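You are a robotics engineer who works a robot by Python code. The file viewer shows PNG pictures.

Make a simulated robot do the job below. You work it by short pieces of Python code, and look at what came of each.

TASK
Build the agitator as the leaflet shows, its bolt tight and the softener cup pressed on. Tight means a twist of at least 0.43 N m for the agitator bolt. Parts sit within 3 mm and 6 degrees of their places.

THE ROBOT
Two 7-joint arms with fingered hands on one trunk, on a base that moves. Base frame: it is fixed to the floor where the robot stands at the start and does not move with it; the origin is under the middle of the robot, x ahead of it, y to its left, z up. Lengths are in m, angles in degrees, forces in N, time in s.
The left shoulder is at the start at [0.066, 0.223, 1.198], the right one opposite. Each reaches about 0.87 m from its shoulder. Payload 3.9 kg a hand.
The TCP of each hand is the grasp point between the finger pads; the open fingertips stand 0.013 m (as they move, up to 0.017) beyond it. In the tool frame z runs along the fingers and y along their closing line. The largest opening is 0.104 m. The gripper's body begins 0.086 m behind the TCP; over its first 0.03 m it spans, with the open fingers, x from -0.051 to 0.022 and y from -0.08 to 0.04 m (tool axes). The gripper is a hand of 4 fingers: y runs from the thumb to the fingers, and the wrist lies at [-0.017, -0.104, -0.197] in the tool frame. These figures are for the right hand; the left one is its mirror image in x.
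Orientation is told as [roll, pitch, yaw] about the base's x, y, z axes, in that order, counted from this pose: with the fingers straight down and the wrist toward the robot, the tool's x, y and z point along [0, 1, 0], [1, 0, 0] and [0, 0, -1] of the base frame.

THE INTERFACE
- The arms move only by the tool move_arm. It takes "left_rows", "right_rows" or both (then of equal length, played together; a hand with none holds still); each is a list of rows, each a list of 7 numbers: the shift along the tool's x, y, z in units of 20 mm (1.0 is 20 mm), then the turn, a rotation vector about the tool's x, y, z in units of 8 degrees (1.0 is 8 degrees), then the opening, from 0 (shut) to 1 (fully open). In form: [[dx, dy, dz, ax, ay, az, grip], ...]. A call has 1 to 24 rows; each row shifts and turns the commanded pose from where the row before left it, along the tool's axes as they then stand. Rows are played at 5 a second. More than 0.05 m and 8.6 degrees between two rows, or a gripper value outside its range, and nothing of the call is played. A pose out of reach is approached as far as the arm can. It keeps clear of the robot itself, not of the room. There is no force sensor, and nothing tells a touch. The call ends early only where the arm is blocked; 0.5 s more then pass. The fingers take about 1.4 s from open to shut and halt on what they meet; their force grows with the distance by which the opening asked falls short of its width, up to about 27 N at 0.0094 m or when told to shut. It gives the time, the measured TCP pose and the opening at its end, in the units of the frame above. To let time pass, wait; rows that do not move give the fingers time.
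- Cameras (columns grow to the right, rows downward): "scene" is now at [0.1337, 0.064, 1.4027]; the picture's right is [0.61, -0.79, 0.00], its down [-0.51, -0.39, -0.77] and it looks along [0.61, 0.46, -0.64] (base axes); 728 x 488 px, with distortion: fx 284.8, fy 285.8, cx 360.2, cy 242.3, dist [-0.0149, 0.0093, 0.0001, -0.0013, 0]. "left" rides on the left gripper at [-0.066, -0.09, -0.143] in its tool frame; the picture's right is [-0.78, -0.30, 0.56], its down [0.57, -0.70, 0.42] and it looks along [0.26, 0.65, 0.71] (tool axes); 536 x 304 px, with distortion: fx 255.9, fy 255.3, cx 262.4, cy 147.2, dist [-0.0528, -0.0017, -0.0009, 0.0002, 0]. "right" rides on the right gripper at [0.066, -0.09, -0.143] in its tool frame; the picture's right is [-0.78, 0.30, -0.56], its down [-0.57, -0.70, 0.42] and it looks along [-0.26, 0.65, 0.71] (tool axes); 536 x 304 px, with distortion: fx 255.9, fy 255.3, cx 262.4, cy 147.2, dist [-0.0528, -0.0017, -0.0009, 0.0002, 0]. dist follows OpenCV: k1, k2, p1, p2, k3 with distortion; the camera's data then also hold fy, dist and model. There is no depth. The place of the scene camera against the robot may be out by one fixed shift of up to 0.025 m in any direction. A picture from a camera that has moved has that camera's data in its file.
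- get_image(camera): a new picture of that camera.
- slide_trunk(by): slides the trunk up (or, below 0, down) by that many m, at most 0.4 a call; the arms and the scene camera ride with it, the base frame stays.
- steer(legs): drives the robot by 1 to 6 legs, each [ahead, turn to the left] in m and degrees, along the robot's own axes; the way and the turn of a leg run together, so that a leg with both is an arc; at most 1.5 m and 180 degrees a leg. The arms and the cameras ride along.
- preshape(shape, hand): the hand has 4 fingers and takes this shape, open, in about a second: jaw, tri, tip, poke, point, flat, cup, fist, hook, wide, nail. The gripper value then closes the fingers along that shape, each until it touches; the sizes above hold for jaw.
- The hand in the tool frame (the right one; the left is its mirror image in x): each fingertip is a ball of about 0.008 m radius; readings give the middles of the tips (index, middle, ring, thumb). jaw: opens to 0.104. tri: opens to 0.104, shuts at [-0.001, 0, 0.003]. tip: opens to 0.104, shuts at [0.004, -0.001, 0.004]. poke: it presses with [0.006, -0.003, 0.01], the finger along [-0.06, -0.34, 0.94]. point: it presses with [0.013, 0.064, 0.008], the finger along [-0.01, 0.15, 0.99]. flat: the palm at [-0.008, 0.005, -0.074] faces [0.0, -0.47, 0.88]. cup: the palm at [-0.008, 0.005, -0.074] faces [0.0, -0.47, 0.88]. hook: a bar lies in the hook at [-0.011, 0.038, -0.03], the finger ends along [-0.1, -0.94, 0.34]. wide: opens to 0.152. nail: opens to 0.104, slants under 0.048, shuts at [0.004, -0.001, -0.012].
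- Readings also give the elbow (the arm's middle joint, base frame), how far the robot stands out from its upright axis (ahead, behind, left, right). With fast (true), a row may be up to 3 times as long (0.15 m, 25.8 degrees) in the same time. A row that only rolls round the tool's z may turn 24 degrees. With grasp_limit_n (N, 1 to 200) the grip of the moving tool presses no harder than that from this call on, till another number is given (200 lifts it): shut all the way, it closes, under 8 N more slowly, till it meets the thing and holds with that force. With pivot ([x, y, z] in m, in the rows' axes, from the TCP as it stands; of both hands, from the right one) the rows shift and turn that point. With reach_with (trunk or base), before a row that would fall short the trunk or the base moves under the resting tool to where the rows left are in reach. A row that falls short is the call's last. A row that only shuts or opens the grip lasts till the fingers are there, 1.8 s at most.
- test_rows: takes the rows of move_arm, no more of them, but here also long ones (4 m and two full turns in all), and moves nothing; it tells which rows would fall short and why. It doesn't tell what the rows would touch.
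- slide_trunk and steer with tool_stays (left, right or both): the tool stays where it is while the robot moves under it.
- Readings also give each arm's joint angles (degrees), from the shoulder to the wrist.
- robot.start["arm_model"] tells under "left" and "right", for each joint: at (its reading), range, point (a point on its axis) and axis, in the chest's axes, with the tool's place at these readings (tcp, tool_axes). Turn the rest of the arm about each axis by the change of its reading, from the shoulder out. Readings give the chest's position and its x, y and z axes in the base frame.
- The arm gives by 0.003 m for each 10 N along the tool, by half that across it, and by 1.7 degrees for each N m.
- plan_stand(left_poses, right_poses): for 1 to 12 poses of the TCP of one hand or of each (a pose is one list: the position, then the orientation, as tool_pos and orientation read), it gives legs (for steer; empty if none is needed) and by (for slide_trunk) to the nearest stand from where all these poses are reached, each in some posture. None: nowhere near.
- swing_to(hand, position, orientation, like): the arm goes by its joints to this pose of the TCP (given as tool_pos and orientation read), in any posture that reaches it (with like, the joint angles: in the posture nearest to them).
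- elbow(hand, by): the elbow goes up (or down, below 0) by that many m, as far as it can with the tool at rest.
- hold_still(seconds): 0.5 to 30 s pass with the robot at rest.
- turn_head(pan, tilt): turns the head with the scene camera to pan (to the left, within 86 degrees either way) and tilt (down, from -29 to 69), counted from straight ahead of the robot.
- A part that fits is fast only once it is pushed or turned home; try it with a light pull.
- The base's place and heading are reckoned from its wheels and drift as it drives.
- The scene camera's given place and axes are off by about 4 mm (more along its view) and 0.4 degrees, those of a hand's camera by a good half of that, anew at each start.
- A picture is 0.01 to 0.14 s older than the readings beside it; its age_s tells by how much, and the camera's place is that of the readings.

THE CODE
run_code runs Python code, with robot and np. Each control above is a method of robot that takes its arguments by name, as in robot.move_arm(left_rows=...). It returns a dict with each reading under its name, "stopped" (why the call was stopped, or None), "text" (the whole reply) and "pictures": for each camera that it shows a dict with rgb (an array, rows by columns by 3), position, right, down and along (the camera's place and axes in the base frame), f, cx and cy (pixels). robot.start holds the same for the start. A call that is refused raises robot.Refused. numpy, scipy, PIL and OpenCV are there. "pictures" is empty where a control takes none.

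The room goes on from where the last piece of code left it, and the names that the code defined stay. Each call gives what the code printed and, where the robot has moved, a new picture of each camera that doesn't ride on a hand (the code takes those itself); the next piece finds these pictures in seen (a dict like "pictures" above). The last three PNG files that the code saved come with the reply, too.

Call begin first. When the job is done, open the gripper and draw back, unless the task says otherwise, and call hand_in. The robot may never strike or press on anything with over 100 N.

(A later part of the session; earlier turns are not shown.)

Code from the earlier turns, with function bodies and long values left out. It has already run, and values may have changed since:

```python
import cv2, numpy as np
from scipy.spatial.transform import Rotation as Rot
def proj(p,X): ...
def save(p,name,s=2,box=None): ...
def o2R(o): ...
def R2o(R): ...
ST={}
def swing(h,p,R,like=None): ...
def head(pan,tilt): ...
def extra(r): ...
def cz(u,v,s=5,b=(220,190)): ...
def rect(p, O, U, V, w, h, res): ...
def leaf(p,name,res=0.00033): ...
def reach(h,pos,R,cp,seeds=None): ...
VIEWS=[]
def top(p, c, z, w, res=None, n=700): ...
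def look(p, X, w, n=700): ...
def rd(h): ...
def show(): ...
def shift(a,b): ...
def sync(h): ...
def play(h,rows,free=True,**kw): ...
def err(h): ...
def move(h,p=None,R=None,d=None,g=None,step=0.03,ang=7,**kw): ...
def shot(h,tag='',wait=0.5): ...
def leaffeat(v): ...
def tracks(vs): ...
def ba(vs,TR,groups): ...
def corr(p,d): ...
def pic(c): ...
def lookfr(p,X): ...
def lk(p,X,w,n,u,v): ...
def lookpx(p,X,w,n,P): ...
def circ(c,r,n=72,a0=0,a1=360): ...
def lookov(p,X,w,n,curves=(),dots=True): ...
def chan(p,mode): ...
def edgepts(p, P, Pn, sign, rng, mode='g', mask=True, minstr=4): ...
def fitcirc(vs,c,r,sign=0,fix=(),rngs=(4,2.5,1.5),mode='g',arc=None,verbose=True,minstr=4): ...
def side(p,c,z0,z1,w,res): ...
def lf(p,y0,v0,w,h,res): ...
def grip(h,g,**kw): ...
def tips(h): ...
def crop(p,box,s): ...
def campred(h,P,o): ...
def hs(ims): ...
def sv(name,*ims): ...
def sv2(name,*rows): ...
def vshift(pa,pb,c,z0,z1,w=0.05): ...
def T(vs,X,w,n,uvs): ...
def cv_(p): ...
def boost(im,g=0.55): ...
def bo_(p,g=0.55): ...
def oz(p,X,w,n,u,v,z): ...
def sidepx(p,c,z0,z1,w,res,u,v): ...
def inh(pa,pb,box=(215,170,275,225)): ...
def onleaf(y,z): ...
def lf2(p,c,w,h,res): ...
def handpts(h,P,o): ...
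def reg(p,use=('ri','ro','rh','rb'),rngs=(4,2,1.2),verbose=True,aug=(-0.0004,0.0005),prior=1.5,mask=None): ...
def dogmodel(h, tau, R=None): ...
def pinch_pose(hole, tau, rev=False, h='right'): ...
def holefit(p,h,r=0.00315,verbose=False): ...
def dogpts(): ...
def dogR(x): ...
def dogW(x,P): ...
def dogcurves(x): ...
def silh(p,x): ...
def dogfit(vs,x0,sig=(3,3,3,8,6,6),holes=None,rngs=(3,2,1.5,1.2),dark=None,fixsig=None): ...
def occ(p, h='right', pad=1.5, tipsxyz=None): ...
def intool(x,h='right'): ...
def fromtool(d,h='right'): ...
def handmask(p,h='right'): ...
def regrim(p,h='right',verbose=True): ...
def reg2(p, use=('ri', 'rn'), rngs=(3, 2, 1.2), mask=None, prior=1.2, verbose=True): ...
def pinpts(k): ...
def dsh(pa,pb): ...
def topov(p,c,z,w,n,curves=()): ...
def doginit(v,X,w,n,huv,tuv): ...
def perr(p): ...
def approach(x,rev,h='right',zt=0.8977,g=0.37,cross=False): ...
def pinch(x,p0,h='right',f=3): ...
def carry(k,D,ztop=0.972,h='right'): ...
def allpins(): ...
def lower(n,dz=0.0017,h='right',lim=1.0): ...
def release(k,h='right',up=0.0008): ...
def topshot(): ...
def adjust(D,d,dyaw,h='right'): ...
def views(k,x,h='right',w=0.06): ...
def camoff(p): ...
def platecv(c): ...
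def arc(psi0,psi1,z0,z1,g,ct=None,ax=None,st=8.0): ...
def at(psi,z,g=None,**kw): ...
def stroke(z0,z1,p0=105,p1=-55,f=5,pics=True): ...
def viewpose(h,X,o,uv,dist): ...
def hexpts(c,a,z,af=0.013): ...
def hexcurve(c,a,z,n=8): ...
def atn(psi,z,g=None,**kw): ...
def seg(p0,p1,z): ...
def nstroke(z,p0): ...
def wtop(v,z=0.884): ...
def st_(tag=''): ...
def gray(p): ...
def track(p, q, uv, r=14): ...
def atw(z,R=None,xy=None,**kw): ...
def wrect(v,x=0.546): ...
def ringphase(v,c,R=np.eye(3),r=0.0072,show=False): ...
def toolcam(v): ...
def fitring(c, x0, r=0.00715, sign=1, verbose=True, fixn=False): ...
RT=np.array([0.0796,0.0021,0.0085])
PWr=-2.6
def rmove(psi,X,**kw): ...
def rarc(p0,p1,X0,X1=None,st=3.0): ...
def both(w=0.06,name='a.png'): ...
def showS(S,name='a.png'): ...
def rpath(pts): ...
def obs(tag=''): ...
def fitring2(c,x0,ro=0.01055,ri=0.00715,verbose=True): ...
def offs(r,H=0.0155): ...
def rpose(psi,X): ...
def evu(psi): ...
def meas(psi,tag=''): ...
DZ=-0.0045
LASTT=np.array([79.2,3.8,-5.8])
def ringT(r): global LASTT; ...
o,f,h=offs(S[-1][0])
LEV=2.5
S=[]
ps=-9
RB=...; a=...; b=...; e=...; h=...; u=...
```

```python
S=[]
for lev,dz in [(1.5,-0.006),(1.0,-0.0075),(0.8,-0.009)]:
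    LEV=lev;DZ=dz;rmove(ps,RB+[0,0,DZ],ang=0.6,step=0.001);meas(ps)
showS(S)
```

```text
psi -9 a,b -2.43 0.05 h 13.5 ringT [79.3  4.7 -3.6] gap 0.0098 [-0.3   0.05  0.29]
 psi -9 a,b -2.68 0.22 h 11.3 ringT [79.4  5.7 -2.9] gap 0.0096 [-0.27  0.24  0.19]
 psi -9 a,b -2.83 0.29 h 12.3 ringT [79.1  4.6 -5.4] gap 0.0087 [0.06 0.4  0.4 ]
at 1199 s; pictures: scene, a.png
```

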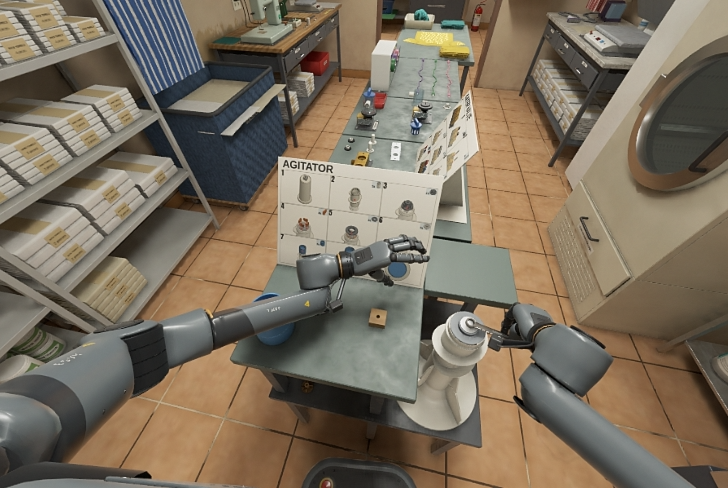

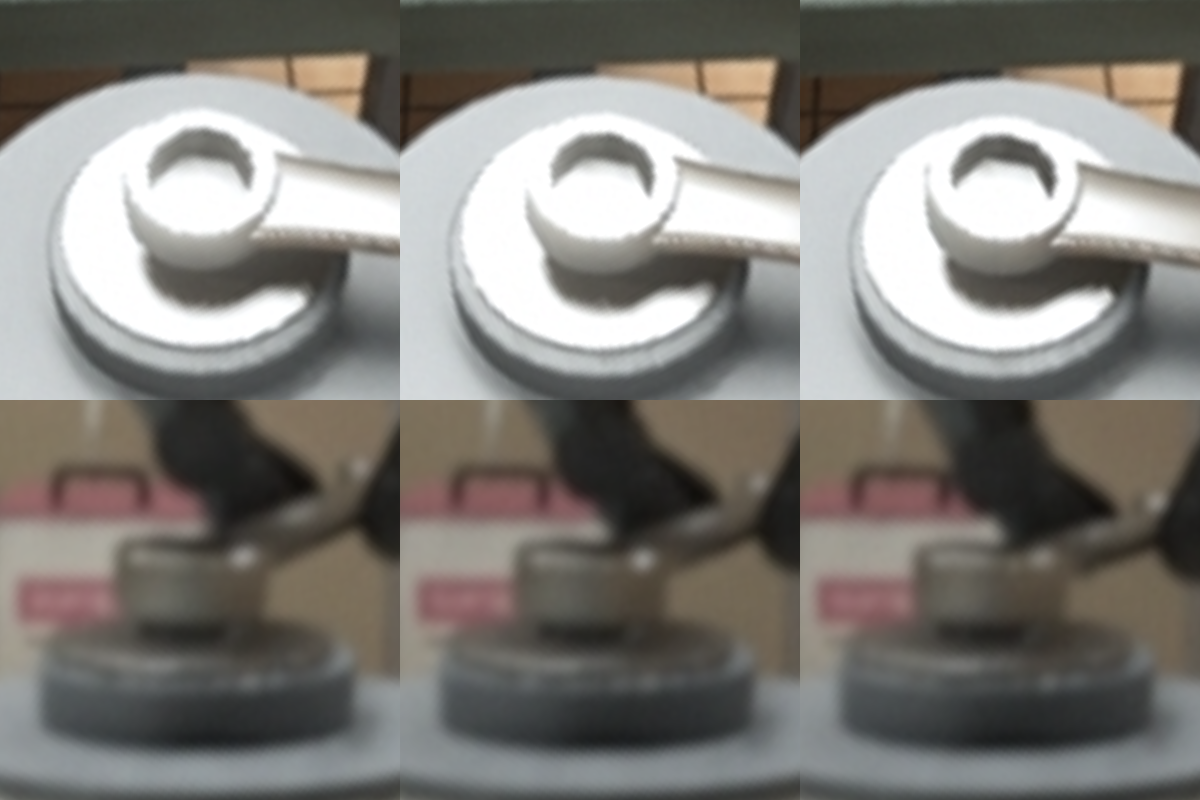

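```python
v=S[-1][0];save(v,'b.png',2.5)
PL0=np.array([0.5425,-0.0965,0.9415])
def platefit(v,r=0.039,verbose=False):
    c=cv_(v);x=np.r_[PL0,r]
    return fitcirc([c],PL0,r,sign=-1,fix='r',arc=(-55,215),rngs=(4,2.5,1.5,1.2),verbose=verbose)
RV=[v for v in VIEWS if v['tag']=='ring' and v['hand']=='right']
for v in RV[-14:]:
    x=platefit(v,verbose=True)
v=RV[-1];x=platefit(v);sv('a.png',lookov(cv_(v),x[:3],0.11,900,[circ(x[:3],x[3])]))
```

```text
circ [ 0.5408 -0.0975  0.9426  0.039 ] med res px 0.1 n 64
circ [ 0.5412 -0.0975  0.9424  0.039 ] med res px 0.1 n 64
circ [ 0.5407 -0.0973  0.9429  0.039 ] med res px 0.1 n 65
circ [ 0.5401 -0.0979  0.9432  0.039 ] med res px 0.1 n 67
circ [ 0.5404 -0.0973  0.9426  0.039 ] med res px 0.1 n 62
circ [ 0.5408 -0.097   0.9431  0.039 ] med res px 0.1 n 62
circ [ 0.5402 -0.0975  0.9432  0.039 ] med res px 0.11 n 66
circ [ 0.5395 -0.0967  0.9427  0.039 ] med res px 0.1 n 65
circ [ 0.5402 -0.0967  0.9432  0.039 ] med res px 0.11 n 62
circ [ 0.5403 -0.097   0.9435  0.039 ] med res px 0.12 n 61
circ [ 0.5407 -0.097   0.9429  0.039 ] med res px 0.1 n 61
circ [ 0.5405 -0.0968  0.9437  0.039 ] med res px 0.12 n 61
circ [ 0.5401 -0.0969  0.9437  0.039 ] med res px 0.1 n 60
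circ [ 0.5401 -0.097   0.9435  0.039 ] med res px 0.17 n 61
at 1199 s; pictures: b.png, a.png
```

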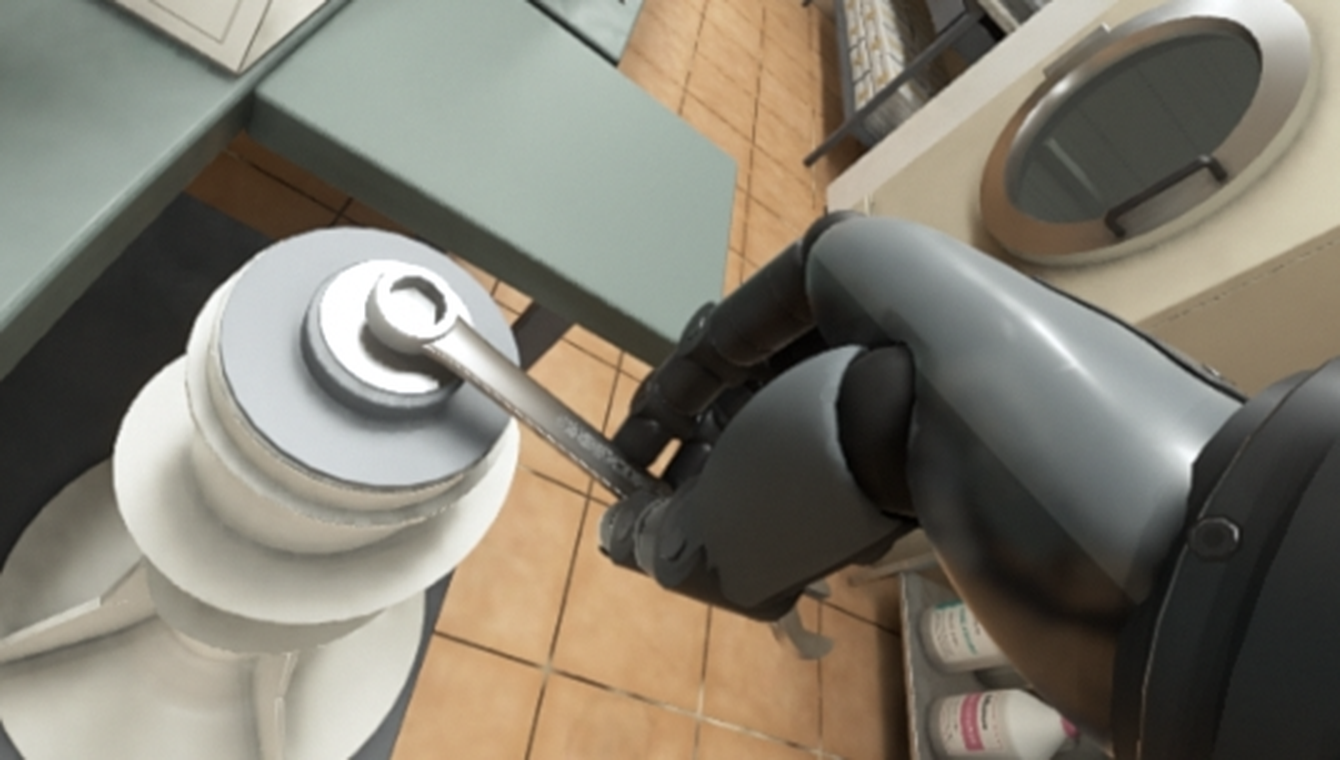

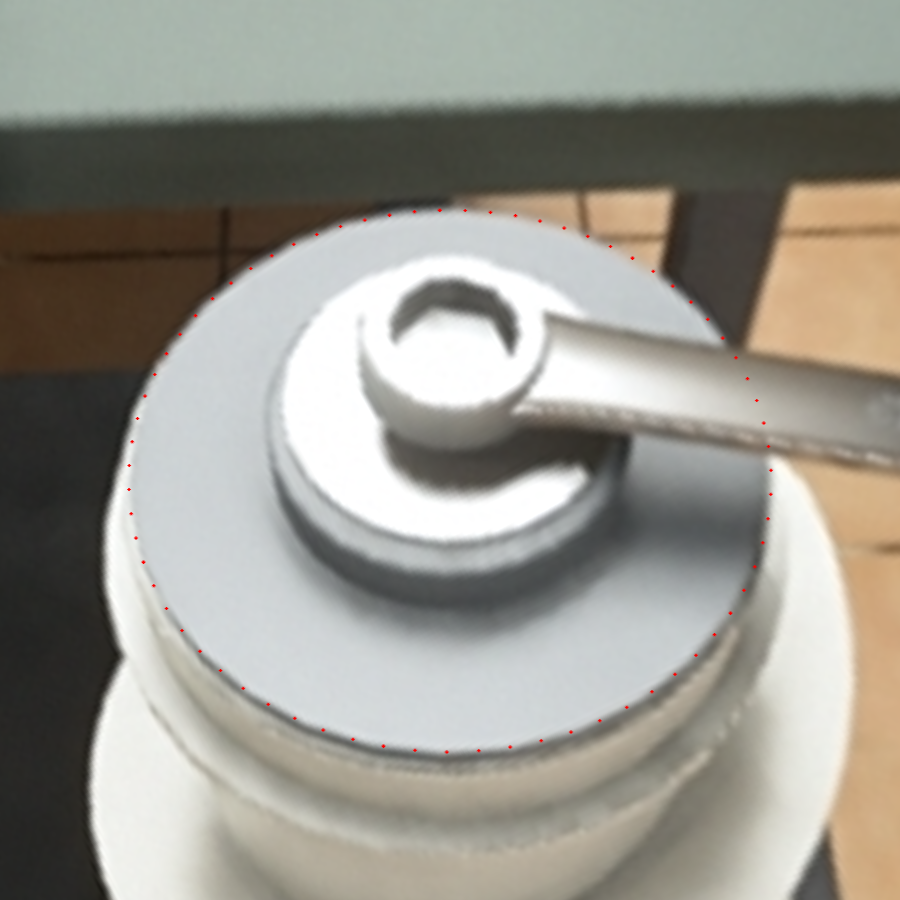

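```python
PL0=np.array([0.5403,-0.0970,0.9433]);TL=[]
def shank(v,t):
    c=toolcam(v);z=t[2]/1e3+0.0025
    return rect(c,np.array([0.095,0.02,z]),[-1,0,0],[0,-1,0],0.1,0.035,0.000125)
def gauge(tag=''):
    r=shot('right','ring');l=shot('left','ring',0);S.append((r,l));x=platefit(r);P,R=r['cmd'];t=ringT(r)
    y=np.array([np.cos(np.radians(ps)),np.sin(np.radians(ps)),0]);xx=np.array([-y[1],y[0],0]);d=(x[:3]-PL0)*1e3
    ep,ea=err('right');dpsi=ea[2]-0.2;dl=79.5*np.radians(dpsi)-d@y;tau=dl/0.15*0.0795+dpsi/1.7
    TL.append(dict(ps=ps,d=d,t=t,ep=ep,ea=ea,r=r,l=l,tau=tau))
    print(tag,'psi',ps,'plate t,r,z',round(d@y,2),round(d@xx,2),round(d[2],2),'ea',ea,'read lag',round(ep@y,1),'ringT',t.round(1),'gap',ST['right_finger_gap'],'tips y',(tips('right')[[0,1,3],1]*1e3).round(1),'=> lag %.2f tau %.2f'%(dl,tau))
    return tau
def turn(p):
    global ps
    play('right',rarc(ps,p,RB+[0,0,DZ],st=0.7));ps=p
S=[];DZ=-0.0085;gauge()
for p in [-11,-13,-15,-17]:
    turn(p)
    if gauge()>0.8: break
showS(S[-4:]);sv2('b.png',*[[shank(k['r'],k['t'])] for k in TL])
```

```text
psi -9 plate t,r,z -0.21 -0.07 0.2 ea [0.06 0.4  0.4 ] read lag 0.6 ringT [79.1  4.7 -5.3] gap 0.0087 tips y [ 11.8  11.6 -12.8] => lag 0.49 tau 0.37
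 psi -11 plate t,r,z -0.66 0.42 0.56 ea [-0.26  0.25  0.19] read lag 0.6 ringT [79.3  3.5 -5.6] gap 0.0087 tips y [ 11.8  11.6 -12.8] => lag 0.64 tau 0.34
 psi -13 plate t,r,z -0.39 0.12 0.78 ea [-0.17  0.14 -0.01] read lag -1.0 ringT [78.9  0.5 -7.6] gap 0.0086 tips y [ 11.8  11.6 -12.8] => lag 0.09 tau -0.07
 psi -15 plate t,r,z -0.67 0.2 0.44 ea [-0.14  0.24  0.39] read lag 0.0 ringT [79.5  2.6 -4.2] gap 0.0086 tips y [ 11.8  11.6 -12.8] => lag 0.93 tau 0.61
 psi -17 plate t,r,z -1.27 0.19 0.22 ea [0.06 0.19 0.4 ] read lag 0.8 ringT [79.6  2.7 -2.9] gap 0.0086 tips y [ 11.8  11.6 -11.6] => lag 1.55 tau 0.94
at 1205 s; pictures: scene, a.png, b.png
```

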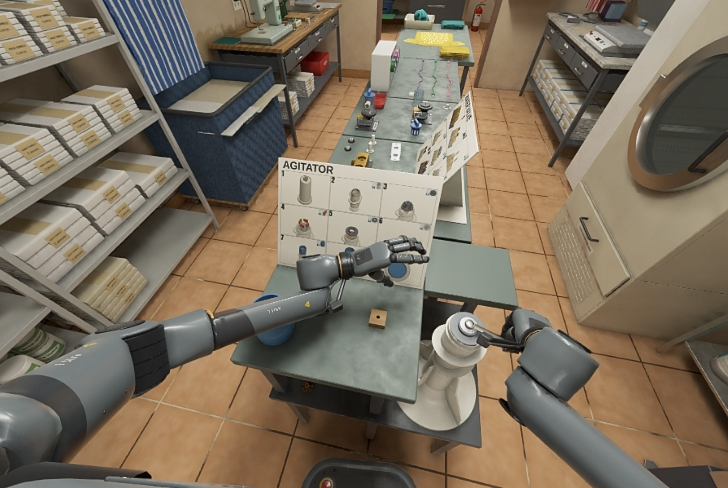

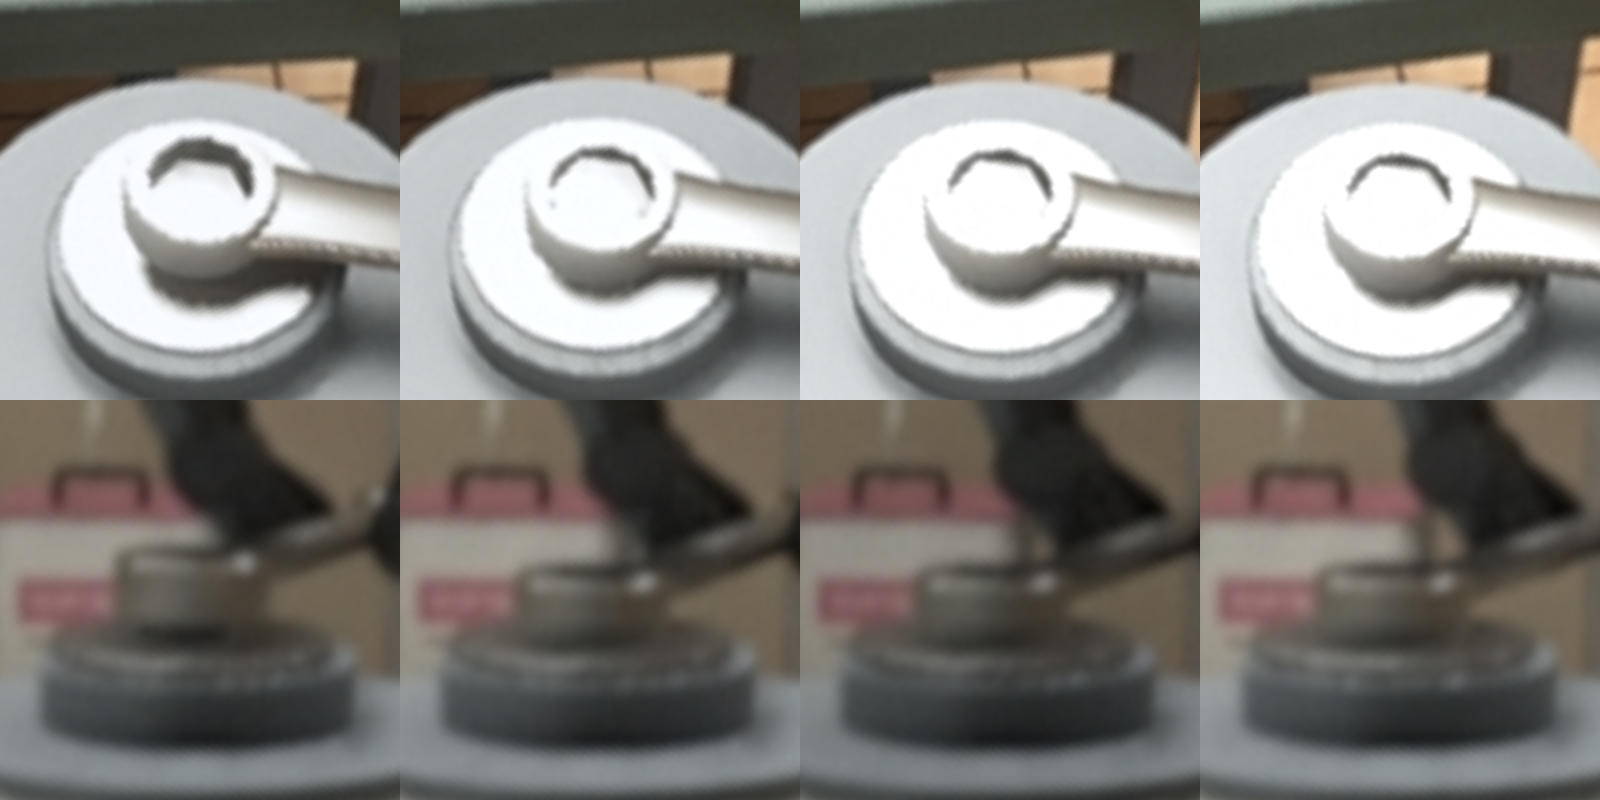

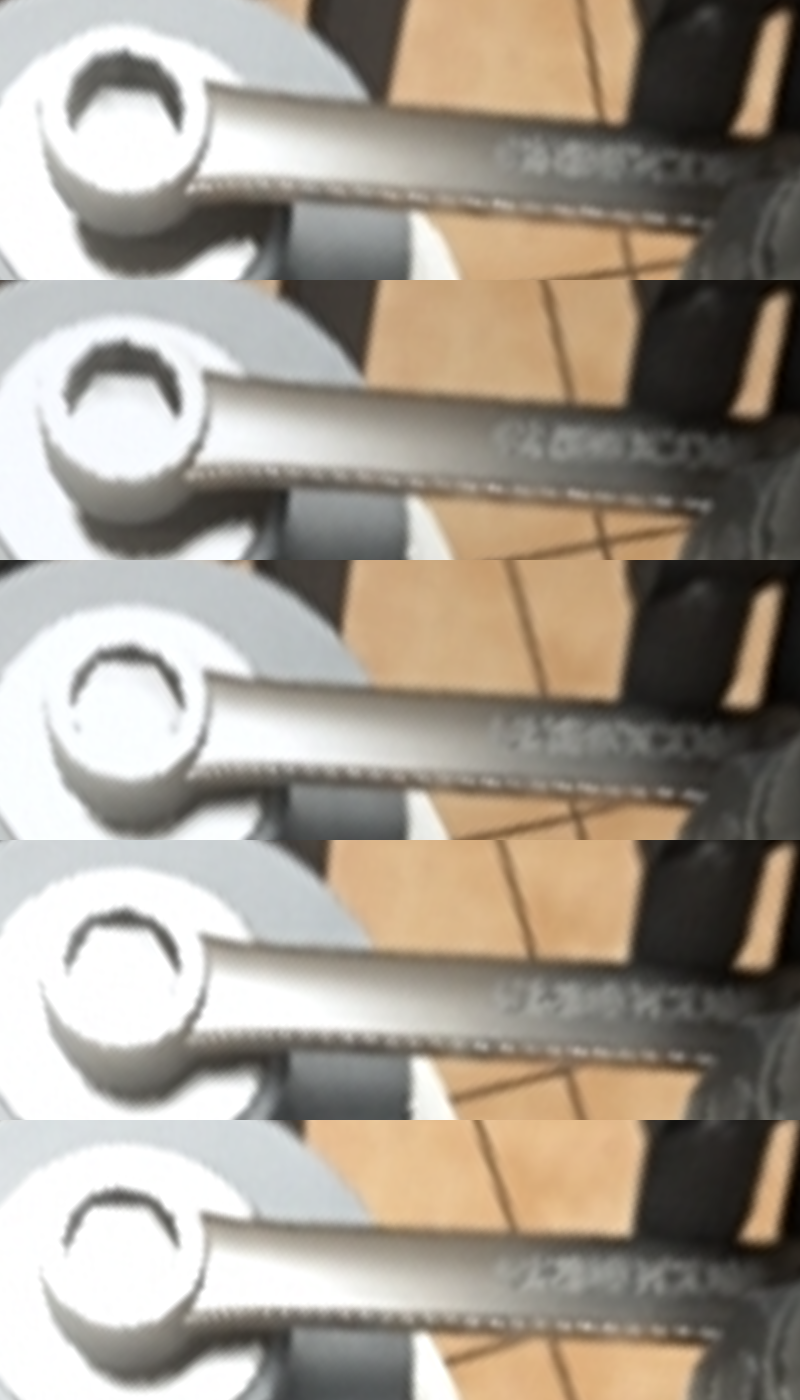

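```python
S=[];n0=len(TL)
for p in [-18.5,-20,-21.5,-23]:
    turn(p)
    if gauge()>1.5: break
showS(S[-4:]);sv2('b.png',*[[shank(k['r'],[0,0,-2.5])] for k in TL[n0-1:]])
```

```text
psi -18.5 plate t,r,z -1.54 0.16 0.24 ea [-0.    0.32  0.3 ] read lag 0.2 ringT [79.3  0.6 -5.7] gap 0.0092 tips y [ 11.8  11.6 -11.9] => lag 1.67 tau 0.95
 psi -20 plate t,r,z -1.55 0.09 0.3 ea [0.07 0.19 0.1 ] read lag 0.5 ringT [79.2  0.1 -6.4] gap 0.0097 tips y [ 11.8  11.6 -11.9] => lag 1.41 tau 0.69
 psi -21.5 plate t,r,z -1.83 0.11 0.31 ea [0.07 0.19 0.1 ] read lag 1.4 ringT [79.1 -0.7 -7.3] gap 0.0097 tips y [ 11.8  11.6 -11.9] => lag 1.69 tau 0.84
 psi -23 plate t,r,z -2.25 0.14 0.03 ea [ 0.13  0.05 -0.1 ] read lag 0.1 ringT [79.1 -1.1 -7. ] gap 0.0098 tips y [ 11.8  11.6 -11.9] => lag 1.84 tau 0.80
at 1210 s; pictures: scene, a.png, b.png
```

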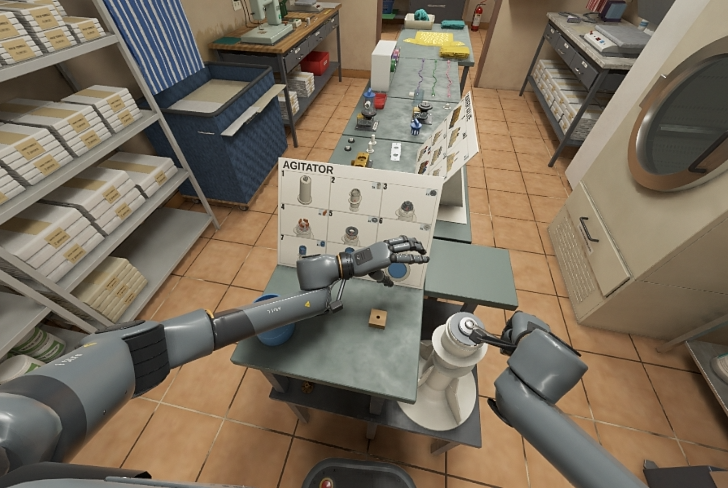

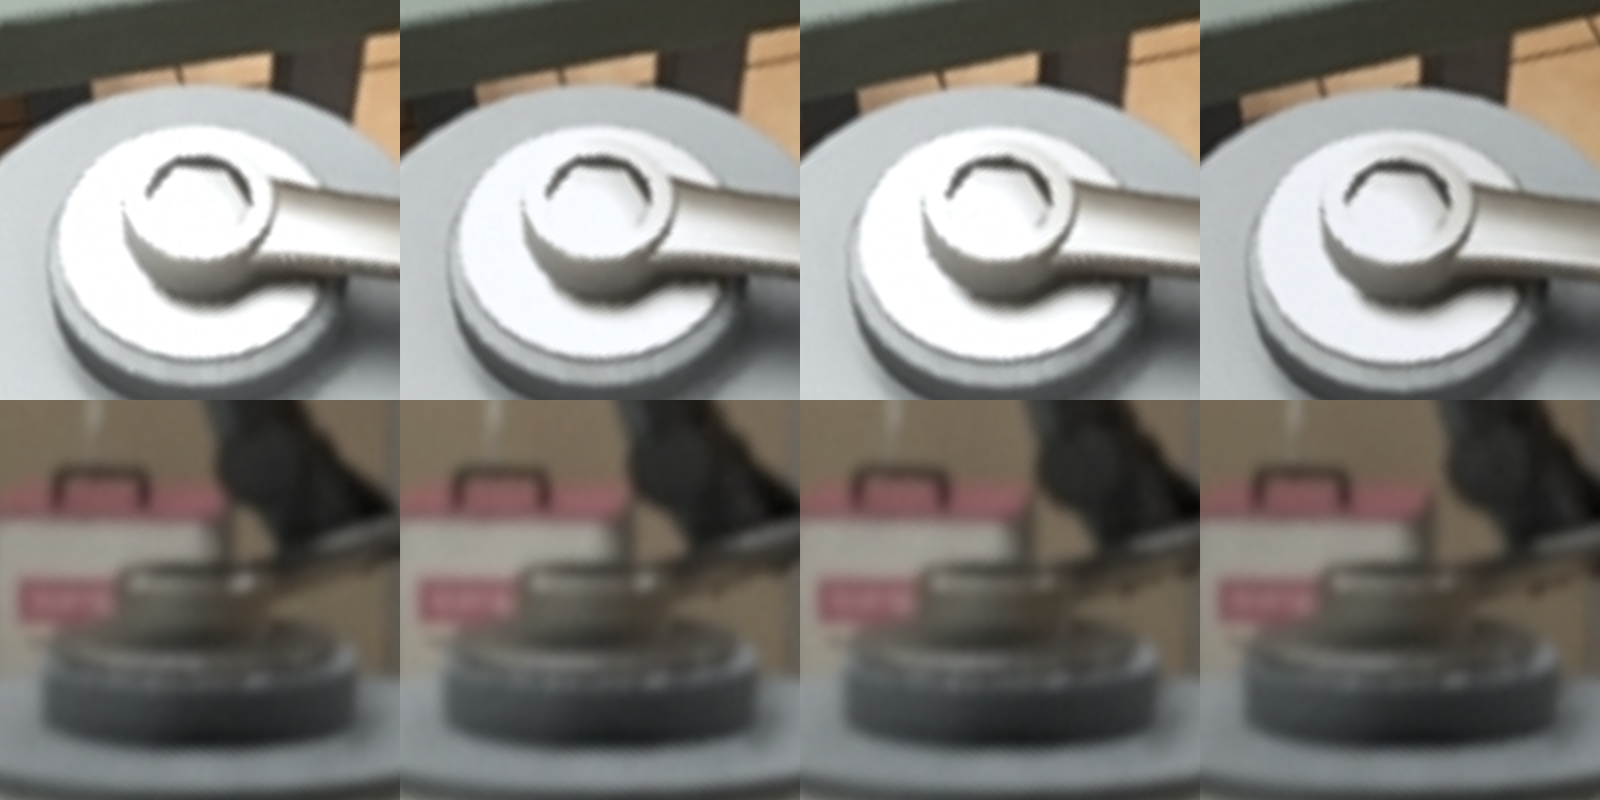

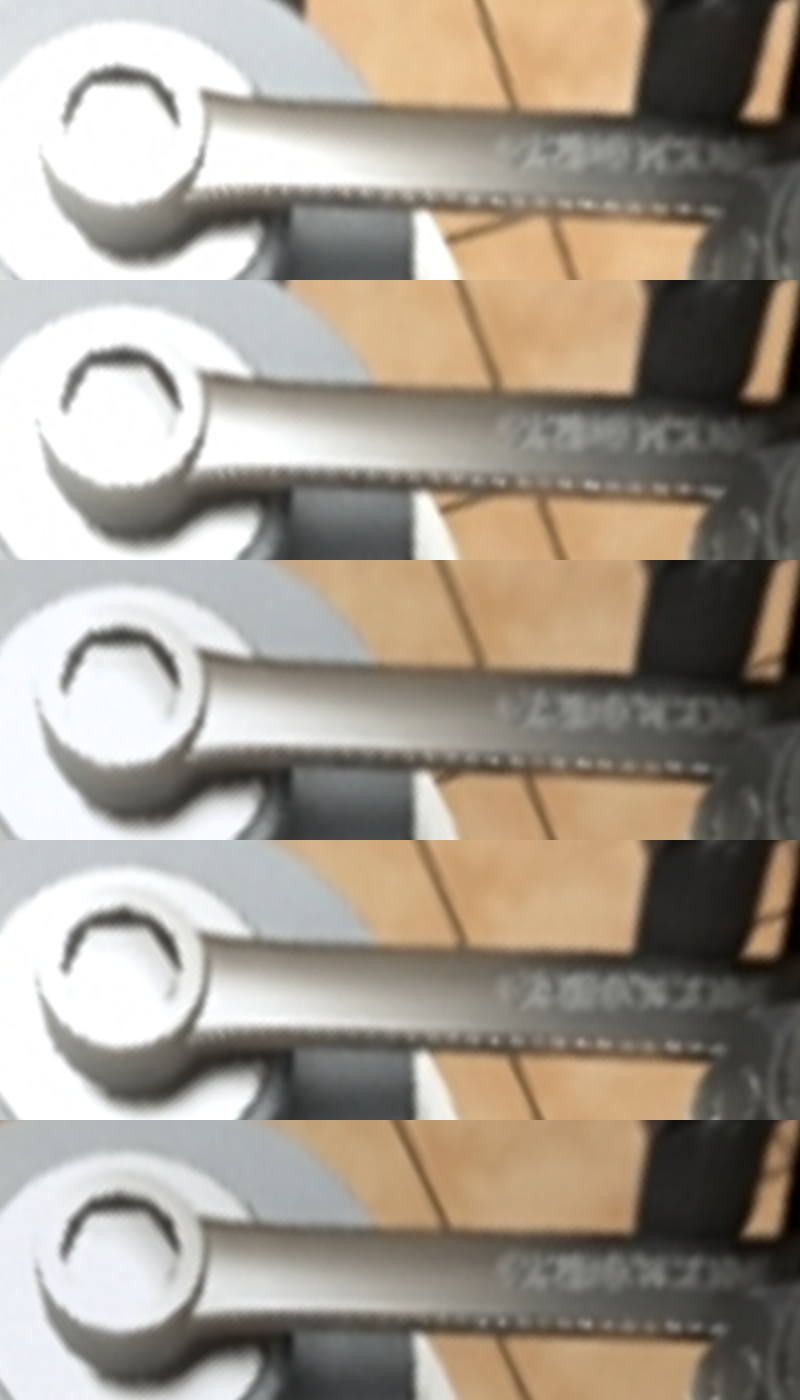

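```python
S=[];n0=len(TL)
for p in [-21.5,-20,-18.5,-17,-18.5,-20,-21.5,-23]:
    turn(p);gauge()
sv2('b.png',*[[shank(TL[n0+k]['r'],[0,0,-2.5]),shank(TL[n0+7-k]['r'],[0,0,-2.5])] for k in range(4)])
```

```text
psi -21.5 plate t,r,z -1.38 0.1 0.15 ea [ 0.26  0.11 -0.29] read lag -0.9 ringT [79.1 -0.1 -6.9] gap 0.0099 tips y [ 11.8  11.6 -11.9] => lag 0.70 tau 0.08
 psi -20 plate t,r,z -1.39 -0.07 -0.44 ea [0.16 0.15 0.1 ] read lag -0.1 ringT [79.1  0.7 -5. ] gap 0.0099 tips y [ 11.8  11.6 -13.4] => lag 1.25 tau 0.61
 psi -18.5 plate t,r,z -1.42 -0.0 -0.73 ea [ 0.03  0.09 -0.2 ] read lag -0.1 ringT [79.1 -0.1 -5.6] gap 0.0096 tips y [ 11.8  11.6 -13.2] => lag 0.86 tau 0.22
 psi -17 plate t,r,z -0.7 0.39 -0.01 ea [ 0.18  0.26 -0.1 ] read lag 1.3 ringT [79.2 -0.1 -7.2] gap 0.0096 tips y [ 11.8  11.6 -13.2] => lag 0.29 tau -0.03
 psi -18.5 plate t,r,z -0.98 0.14 -0.81 ea [0.19 0.25 0.1 ] read lag -0.2 ringT [79.5  2.6 -2.3] gap 0.0102 tips y [ 12.7  10.6 -13.2] => lag 0.84 tau 0.39
 psi -20 plate t,r,z -1.1 0.02 0.18 ea [0.16 0.15 0.  ] read lag 0.0 ringT [79.2 -0.  -6.8] gap 0.0102 tips y [ 12.7  10.6 -13.2] => lag 0.82 tau 0.32
 psi -21.5 plate t,r,z -1.34 0.08 0.54 ea [0.24 0.34 0.3 ] read lag 1.1 ringT [79.2 -0.1 -7. ] gap 0.0093 tips y [ 12.7  12.  -13.2] => lag 1.48 tau 0.84
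 psi -23 plate t,r,z -1.7 -0.13 0.73 ea [0.21 0.24 0.3 ] read lag 1.4 ringT [78.9 -0.9 -8. ] gap 0.0093 tips y [ 12.7  12.  -11.5] => lag 1.84 tau 1.03
at 1221 s; pictures: scene, b.png
```

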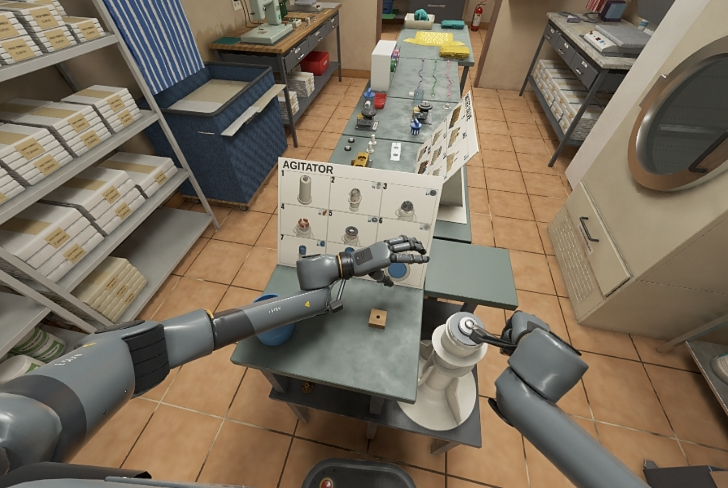

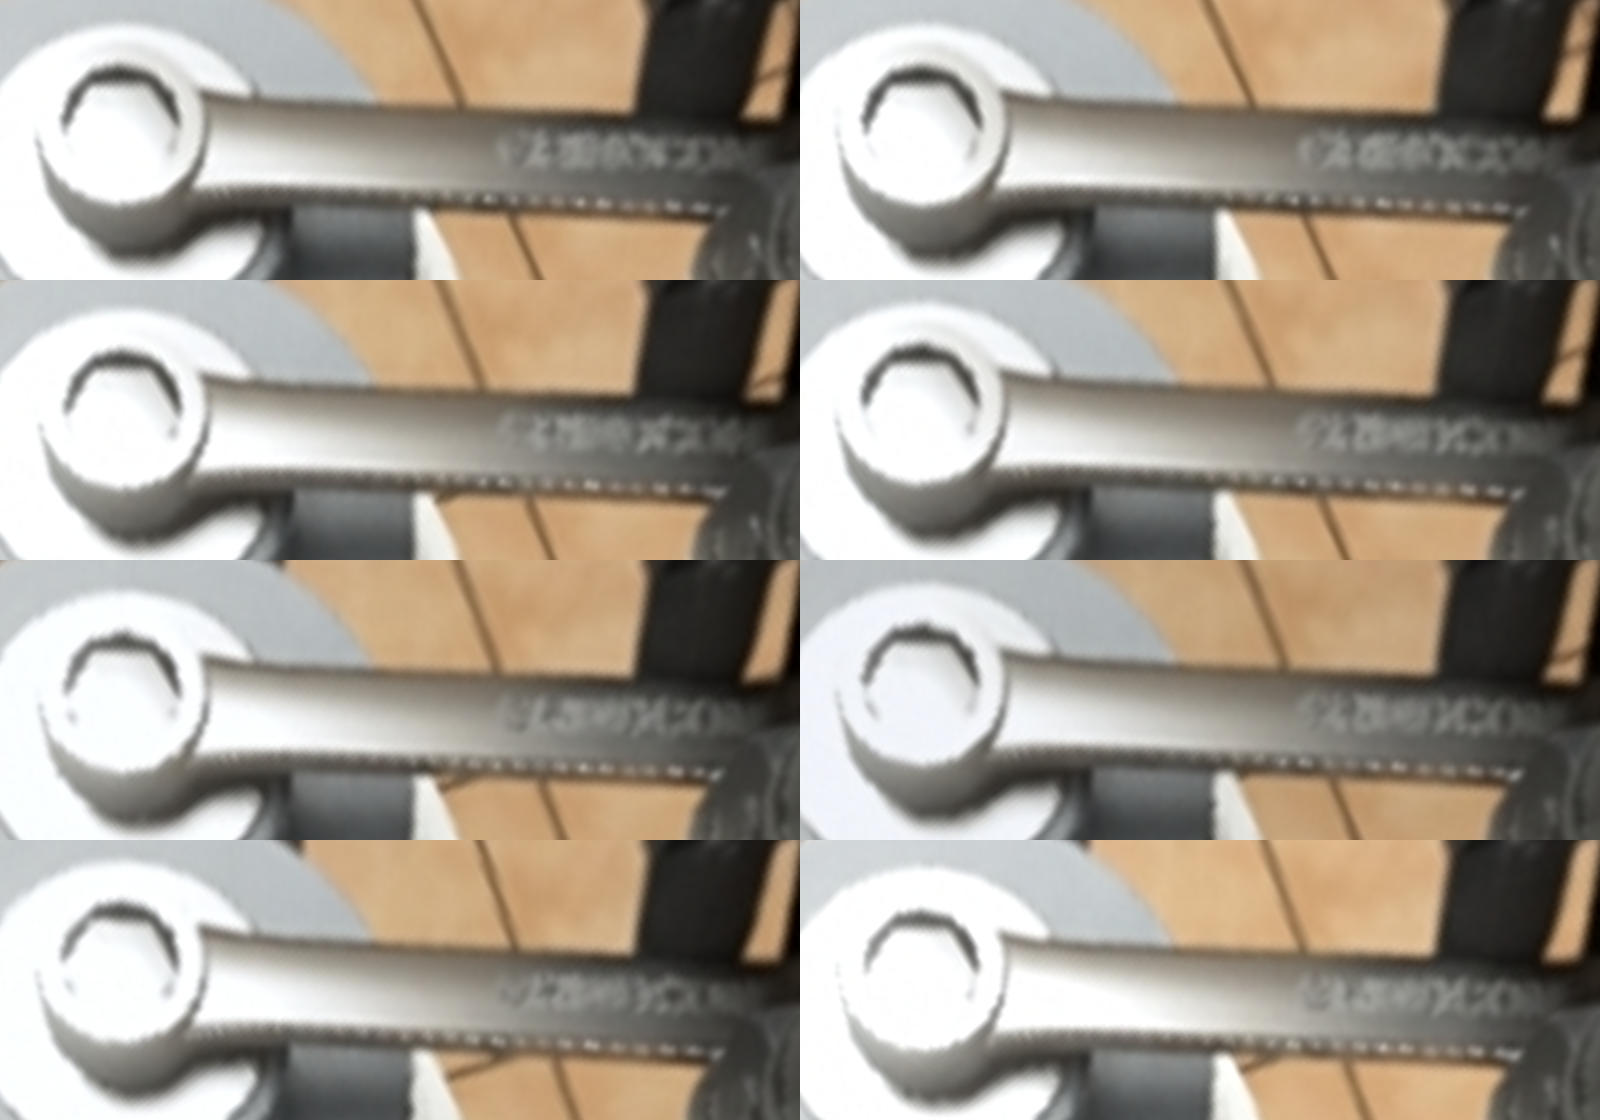

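```python
S=[];n0=len(TL)
for p in [-25,-27,-29,-31,-33,-35,-37,-39]:
    turn(p);gauge()
    y=np.array([np.cos(np.radians(ps)),np.sin(np.radians(ps)),0])
    if TL[-1]['d']@y<-3.6: break
K=TL[n0:];L=[shank(k['r'],[0,0,-2.5]) for k in K]
sv2('b.png',*[L[i:i+2] for i in range(0,len(L),2)]);showS(S[-4:])
```

```text
psi -25 plate t,r,z -2.46 0.21 0.08 ea [ 0.08  0.18 -0.1 ] read lag 1.1 ringT [79.2 -1.4 -7.2] gap 0.0096 tips y [ 12.7  12.  -11.5] => lag 2.04 tau 0.91
 psi -27 plate t,r,z -2.12 0.21 -0.44 ea [ 0.04 -0.13  0.4 ] read lag 1.7 ringT [79.1 -1.8 -7.7] gap 0.0096 tips y [ 12.   12.  -11.5] => lag 2.40 tau 1.39
 psi -29 plate t,r,z -3.55 0.39 0.19 ea [-0.16  0.32 -0.21] read lag 2.3 ringT [79.2 -3.3 -8.5] gap 0.0098 tips y [ 12.   13.1 -11.8] => lag 2.98 tau 1.34
 psi -31 plate t,r,z -3.5 0.32 -0.28 ea [-0.02 -0.22  0.2 ] read lag 2.3 ringT [79.3 -3.4 -8.4] gap 0.0098 tips y [ 12.   13.1 -11.8] => lag 3.50 tau 1.86
 psi -33 plate t,r,z -14.69 -2.83 11.81 ea [-0.19 -0.11 -0.2 ] read lag 3.6 ringT [79.  -4.9 -9. ] gap 0.0097 tips y [ 13.   13.  -12.5] => lag 14.13 tau 7.25
at 1229 s; pictures: scene, b.png, a.png
```

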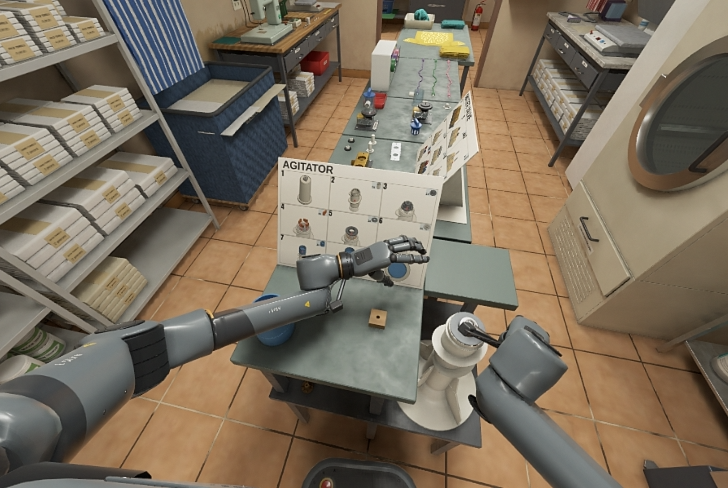

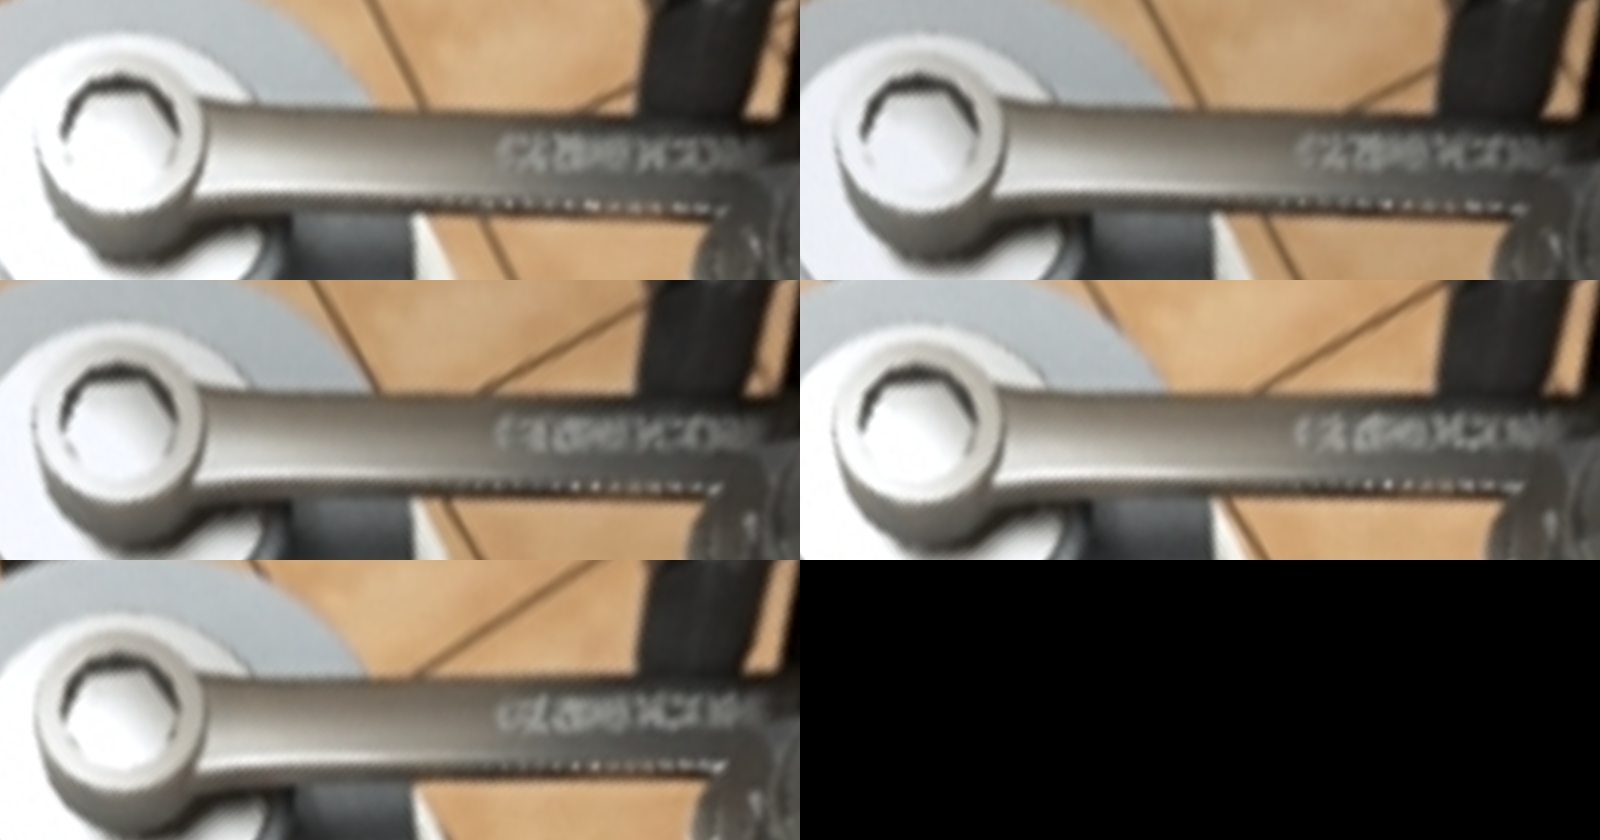

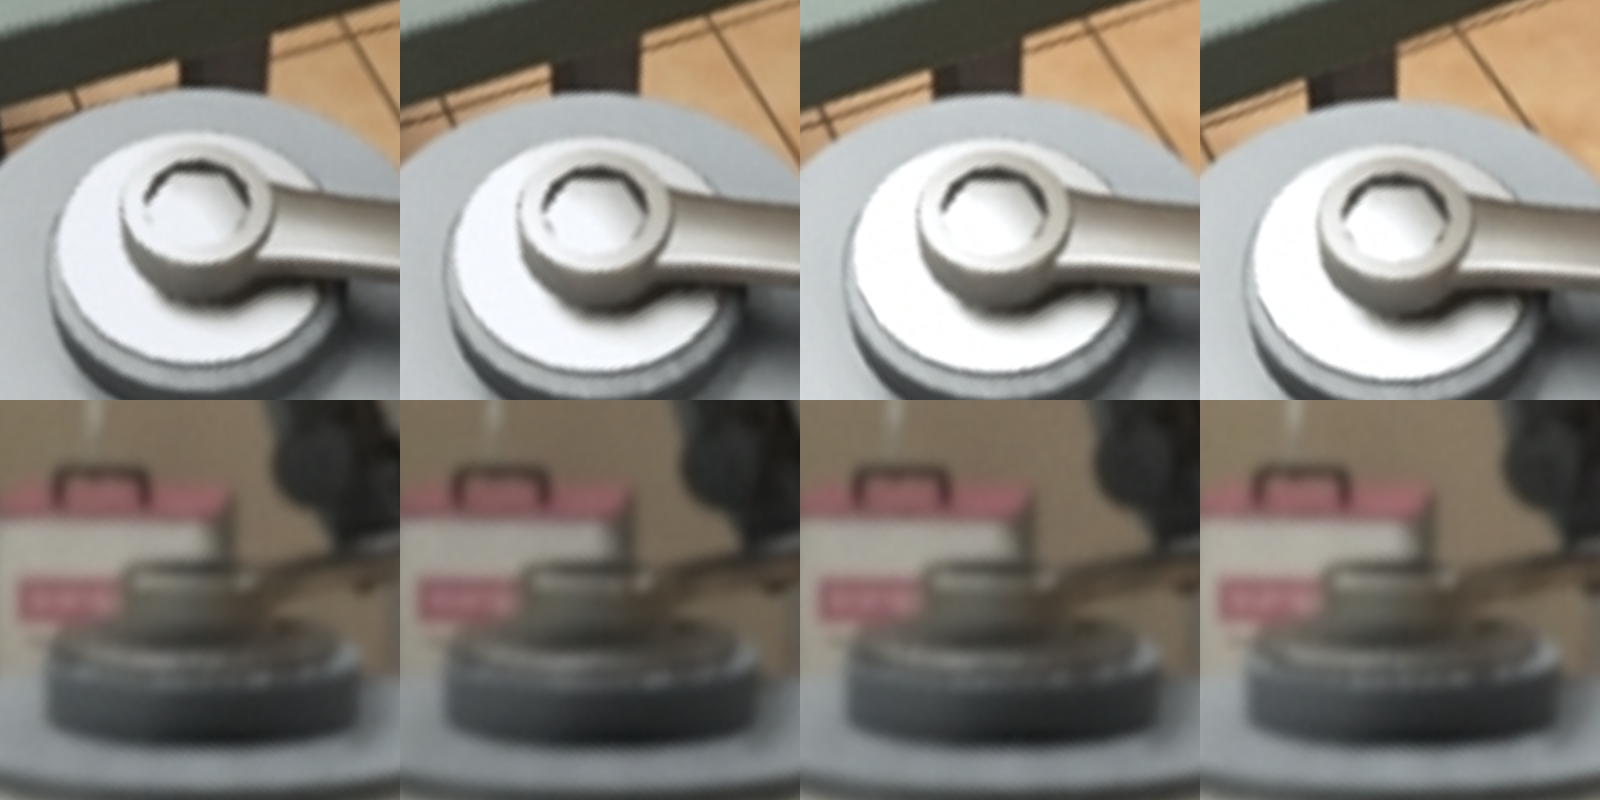

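```python
def platefit(v,r=0.039,verbose=False):
    c=cv_(v);psi=np.radians(R2o(v['cmd'][1])[2]);y=np.array([np.cos(psi),np.sin(psi),0]);best=None
    for k in (0,-0.0015,-0.003,-0.0045):
        x=fitcirc([c],PL0+k*y,r,sign=-1,fix='r',arc=(-55,215),rngs=(2.5,1.5,1.2),verbose=False)
        b=np.degrees(np.arctan2(*(x[:2]-c['position'][:2])[::-1]));P=circ(x[:3],r,72,b-55,b+215)
        e,n,ok,st=edgepts(c,P,circ(x[:3],r+1e-3,72,b-55,b+215),-1,1.0)
        sc=(ok&(abs(((proj(c,P)-e)*n).sum(1))<0.3)).sum()*(abs(x[2]-PL0[2])<0.002)
        if best is None or sc>best[0]: best=(sc,x)
    return best[1]
y=np.array([np.cos(np.radians(ps)),np.sin(np.radians(ps)),0]);d=(platefit(TL[-1]['r'])[:3]-PL0)*1e3;TL[-1]['d']=d;print('peak',d@y,d)
S=[];n0=len(TL)
for p in [-31.5,-30,-28.5,-27,-25.5]:
    turn(p);gauge()
K=TL[n0-1:];L=[shank(k['r'],[0,0,-2.5]) for k in K]
sv2('b.png',*[L[i:i+2] for i in range(0,len(L),2)]);showS(S[-4:])
l00=TL[0]['l'];uv=proj(cv_(l00),[0.542,-0.096,0.943]);print(uv)
for k in TL[4::2]+TL[-6:]: print(k['ps'],'post',track(l00,k['l'],uv+[0,22],16),'bg',track(l00,k['l'],(370,60),16))
```

```text
peak -4.491305471525607 [-3.7166  2.5234 -0.609 ]
 psi -31.5 plate t,r,z -3.06 0.06 -0.43 ea [ 0.14  0.03 -0.3 ] read lag 2.1 ringT [79.  -3.3 -8.6] gap 0.0097 tips y [ 13.   13.  -12.5] => lag 2.37 tau 0.96
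 psi -30 plate t,r,z -1.66 0.15 0.17 ea [ 0.09 -0.05  0.  ] read lag 1.1 ringT [79.1 -2.3 -9.5] gap 0.0094 tips y [ 12.6  12.3 -11.9] => lag 1.38 tau 0.62
 psi -28.5 plate t,r,z -1.59 0.22 0.21 ea [ 0.27  0.08 -0.09] read lag 0.3 ringT [79.1 -2.  -9.3] gap 0.0093 tips y [ 12.6  12.3 -11.9] => lag 1.18 tau 0.46
 psi -27 plate t,r,z -1.43 0.31 -0.32 ea [ 0.22 -0.   -0.19] read lag 0.3 ringT [79.2 -1.4 -8. ] gap 0.0093 tips y [ 12.6  12.3 -11.9] => lag 0.89 tau 0.24
 psi -25.5 plate t,r,z -1.29 0.6 -0.41 ea [0.09 0.18 0.  ] read lag 0.4 ringT [79.3 -1.2 -8.1] gap 0.0093 tips y [ 12.6  12.3 -11.9] => lag 1.02 tau 0.42
[450.9591 114.7097]
-17 post (array([ 0.4345, -0.489 ], dtype=float32), 0.996) bg (array([ 0.0748, -0.0354], dtype=float32), 0.992)
-20 post (array([ 0.8679, -0.8121], dtype=float32), 0.996) bg (array([ 0.1553, -0.0962], dtype=float32), 0.992)
-23 post (array([ 0.5974, -0.7721], dtype=float32), 0.996) bg (array([ 0.1658, -0.1117], dtype=float32), 0.992)
-20 post (array([-0.0052, -0.0732], dtype=float32), 0.999) bg (array([-0.026 ,  0.0006], dtype=float32), 0.994)
-17 post (array([ 0.6028, -0.4725], dtype=float32), 0.997) bg (array([ 0.1356, -0.0593], dtype=float32), 0.993)
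-20 post (array([ 0.6304, -0.4796], dtype=float32), 0.997) bg (array([ 0.0965, -0.0976], dtype=float32), 0.992)
-23 post (array([ 0.8748, -0.8378], dtype=float32), 0.996) bg (array([ 0.0359, -0.1233], dtype=float32), 0.993)
-27 post (array([ 1.7117, -1.4562], dtype=float32), 0.994) bg (array([ 0.1213, -0.1948], dtype=float32), 0.993)
-31 post (array([ 1.6287, -1.437 ], dtype=float32), 0.994) bg (array([ 0.0713, -0.2333], dtype=float32), 0.993)
-31.5 post (array([ 0.7765, -0.8082], dtype=float32), 0.995) bg (array([ 0.069 , -0.1101], dtype=float32), 0.992)
-28.5 post (array([ 0.938 , -0.6428], dtype=float32), 0.995) bg (array([0.0442, 0.043 ], dtype=float32), 0.992)
-25.5 post (array([ 0.8358, -0.6009], dtype=float32), 0.996) bg (array([ 0.0674, -0.0497], dtype=float32), 0.992)
-33 post (array([ 2.0767, -1.6639], dtype=float32), 0.991) bg (array([ 0.036 , -0.2486], dtype=float32), 0.993)
-31.5 post (array([ 0.7765, -0.8082], dtype=float32), 0.995) bg (array([ 0.069 , -0.1101], dtype=float32), 0.992)
-30 post (array([ 0.5478, -0.6394], dtype=float32), 0.995) bg (array([ 0.1276, -0.0429], dtype=float32), 0.992)
-28.5 post (array([ 0.938 , -0.6428], dtype=float32), 0.995) bg (array([0.0442, 0.043 ], dtype=float32), 0.992)
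-27 post (array([ 0.6312, -0.5527], dtype=float32), 0.996) bg (array([ 0.1159, -0.0181], dtype=float32), 0.992)
-25.5 post (array([ 0.8358, -0.6009], dtype=float32), 0.996) bg (array([ 0.0674, -0.0497], dtype=float32), 0.992)
at 1235 s; pictures: scene, b.png, a.png
```

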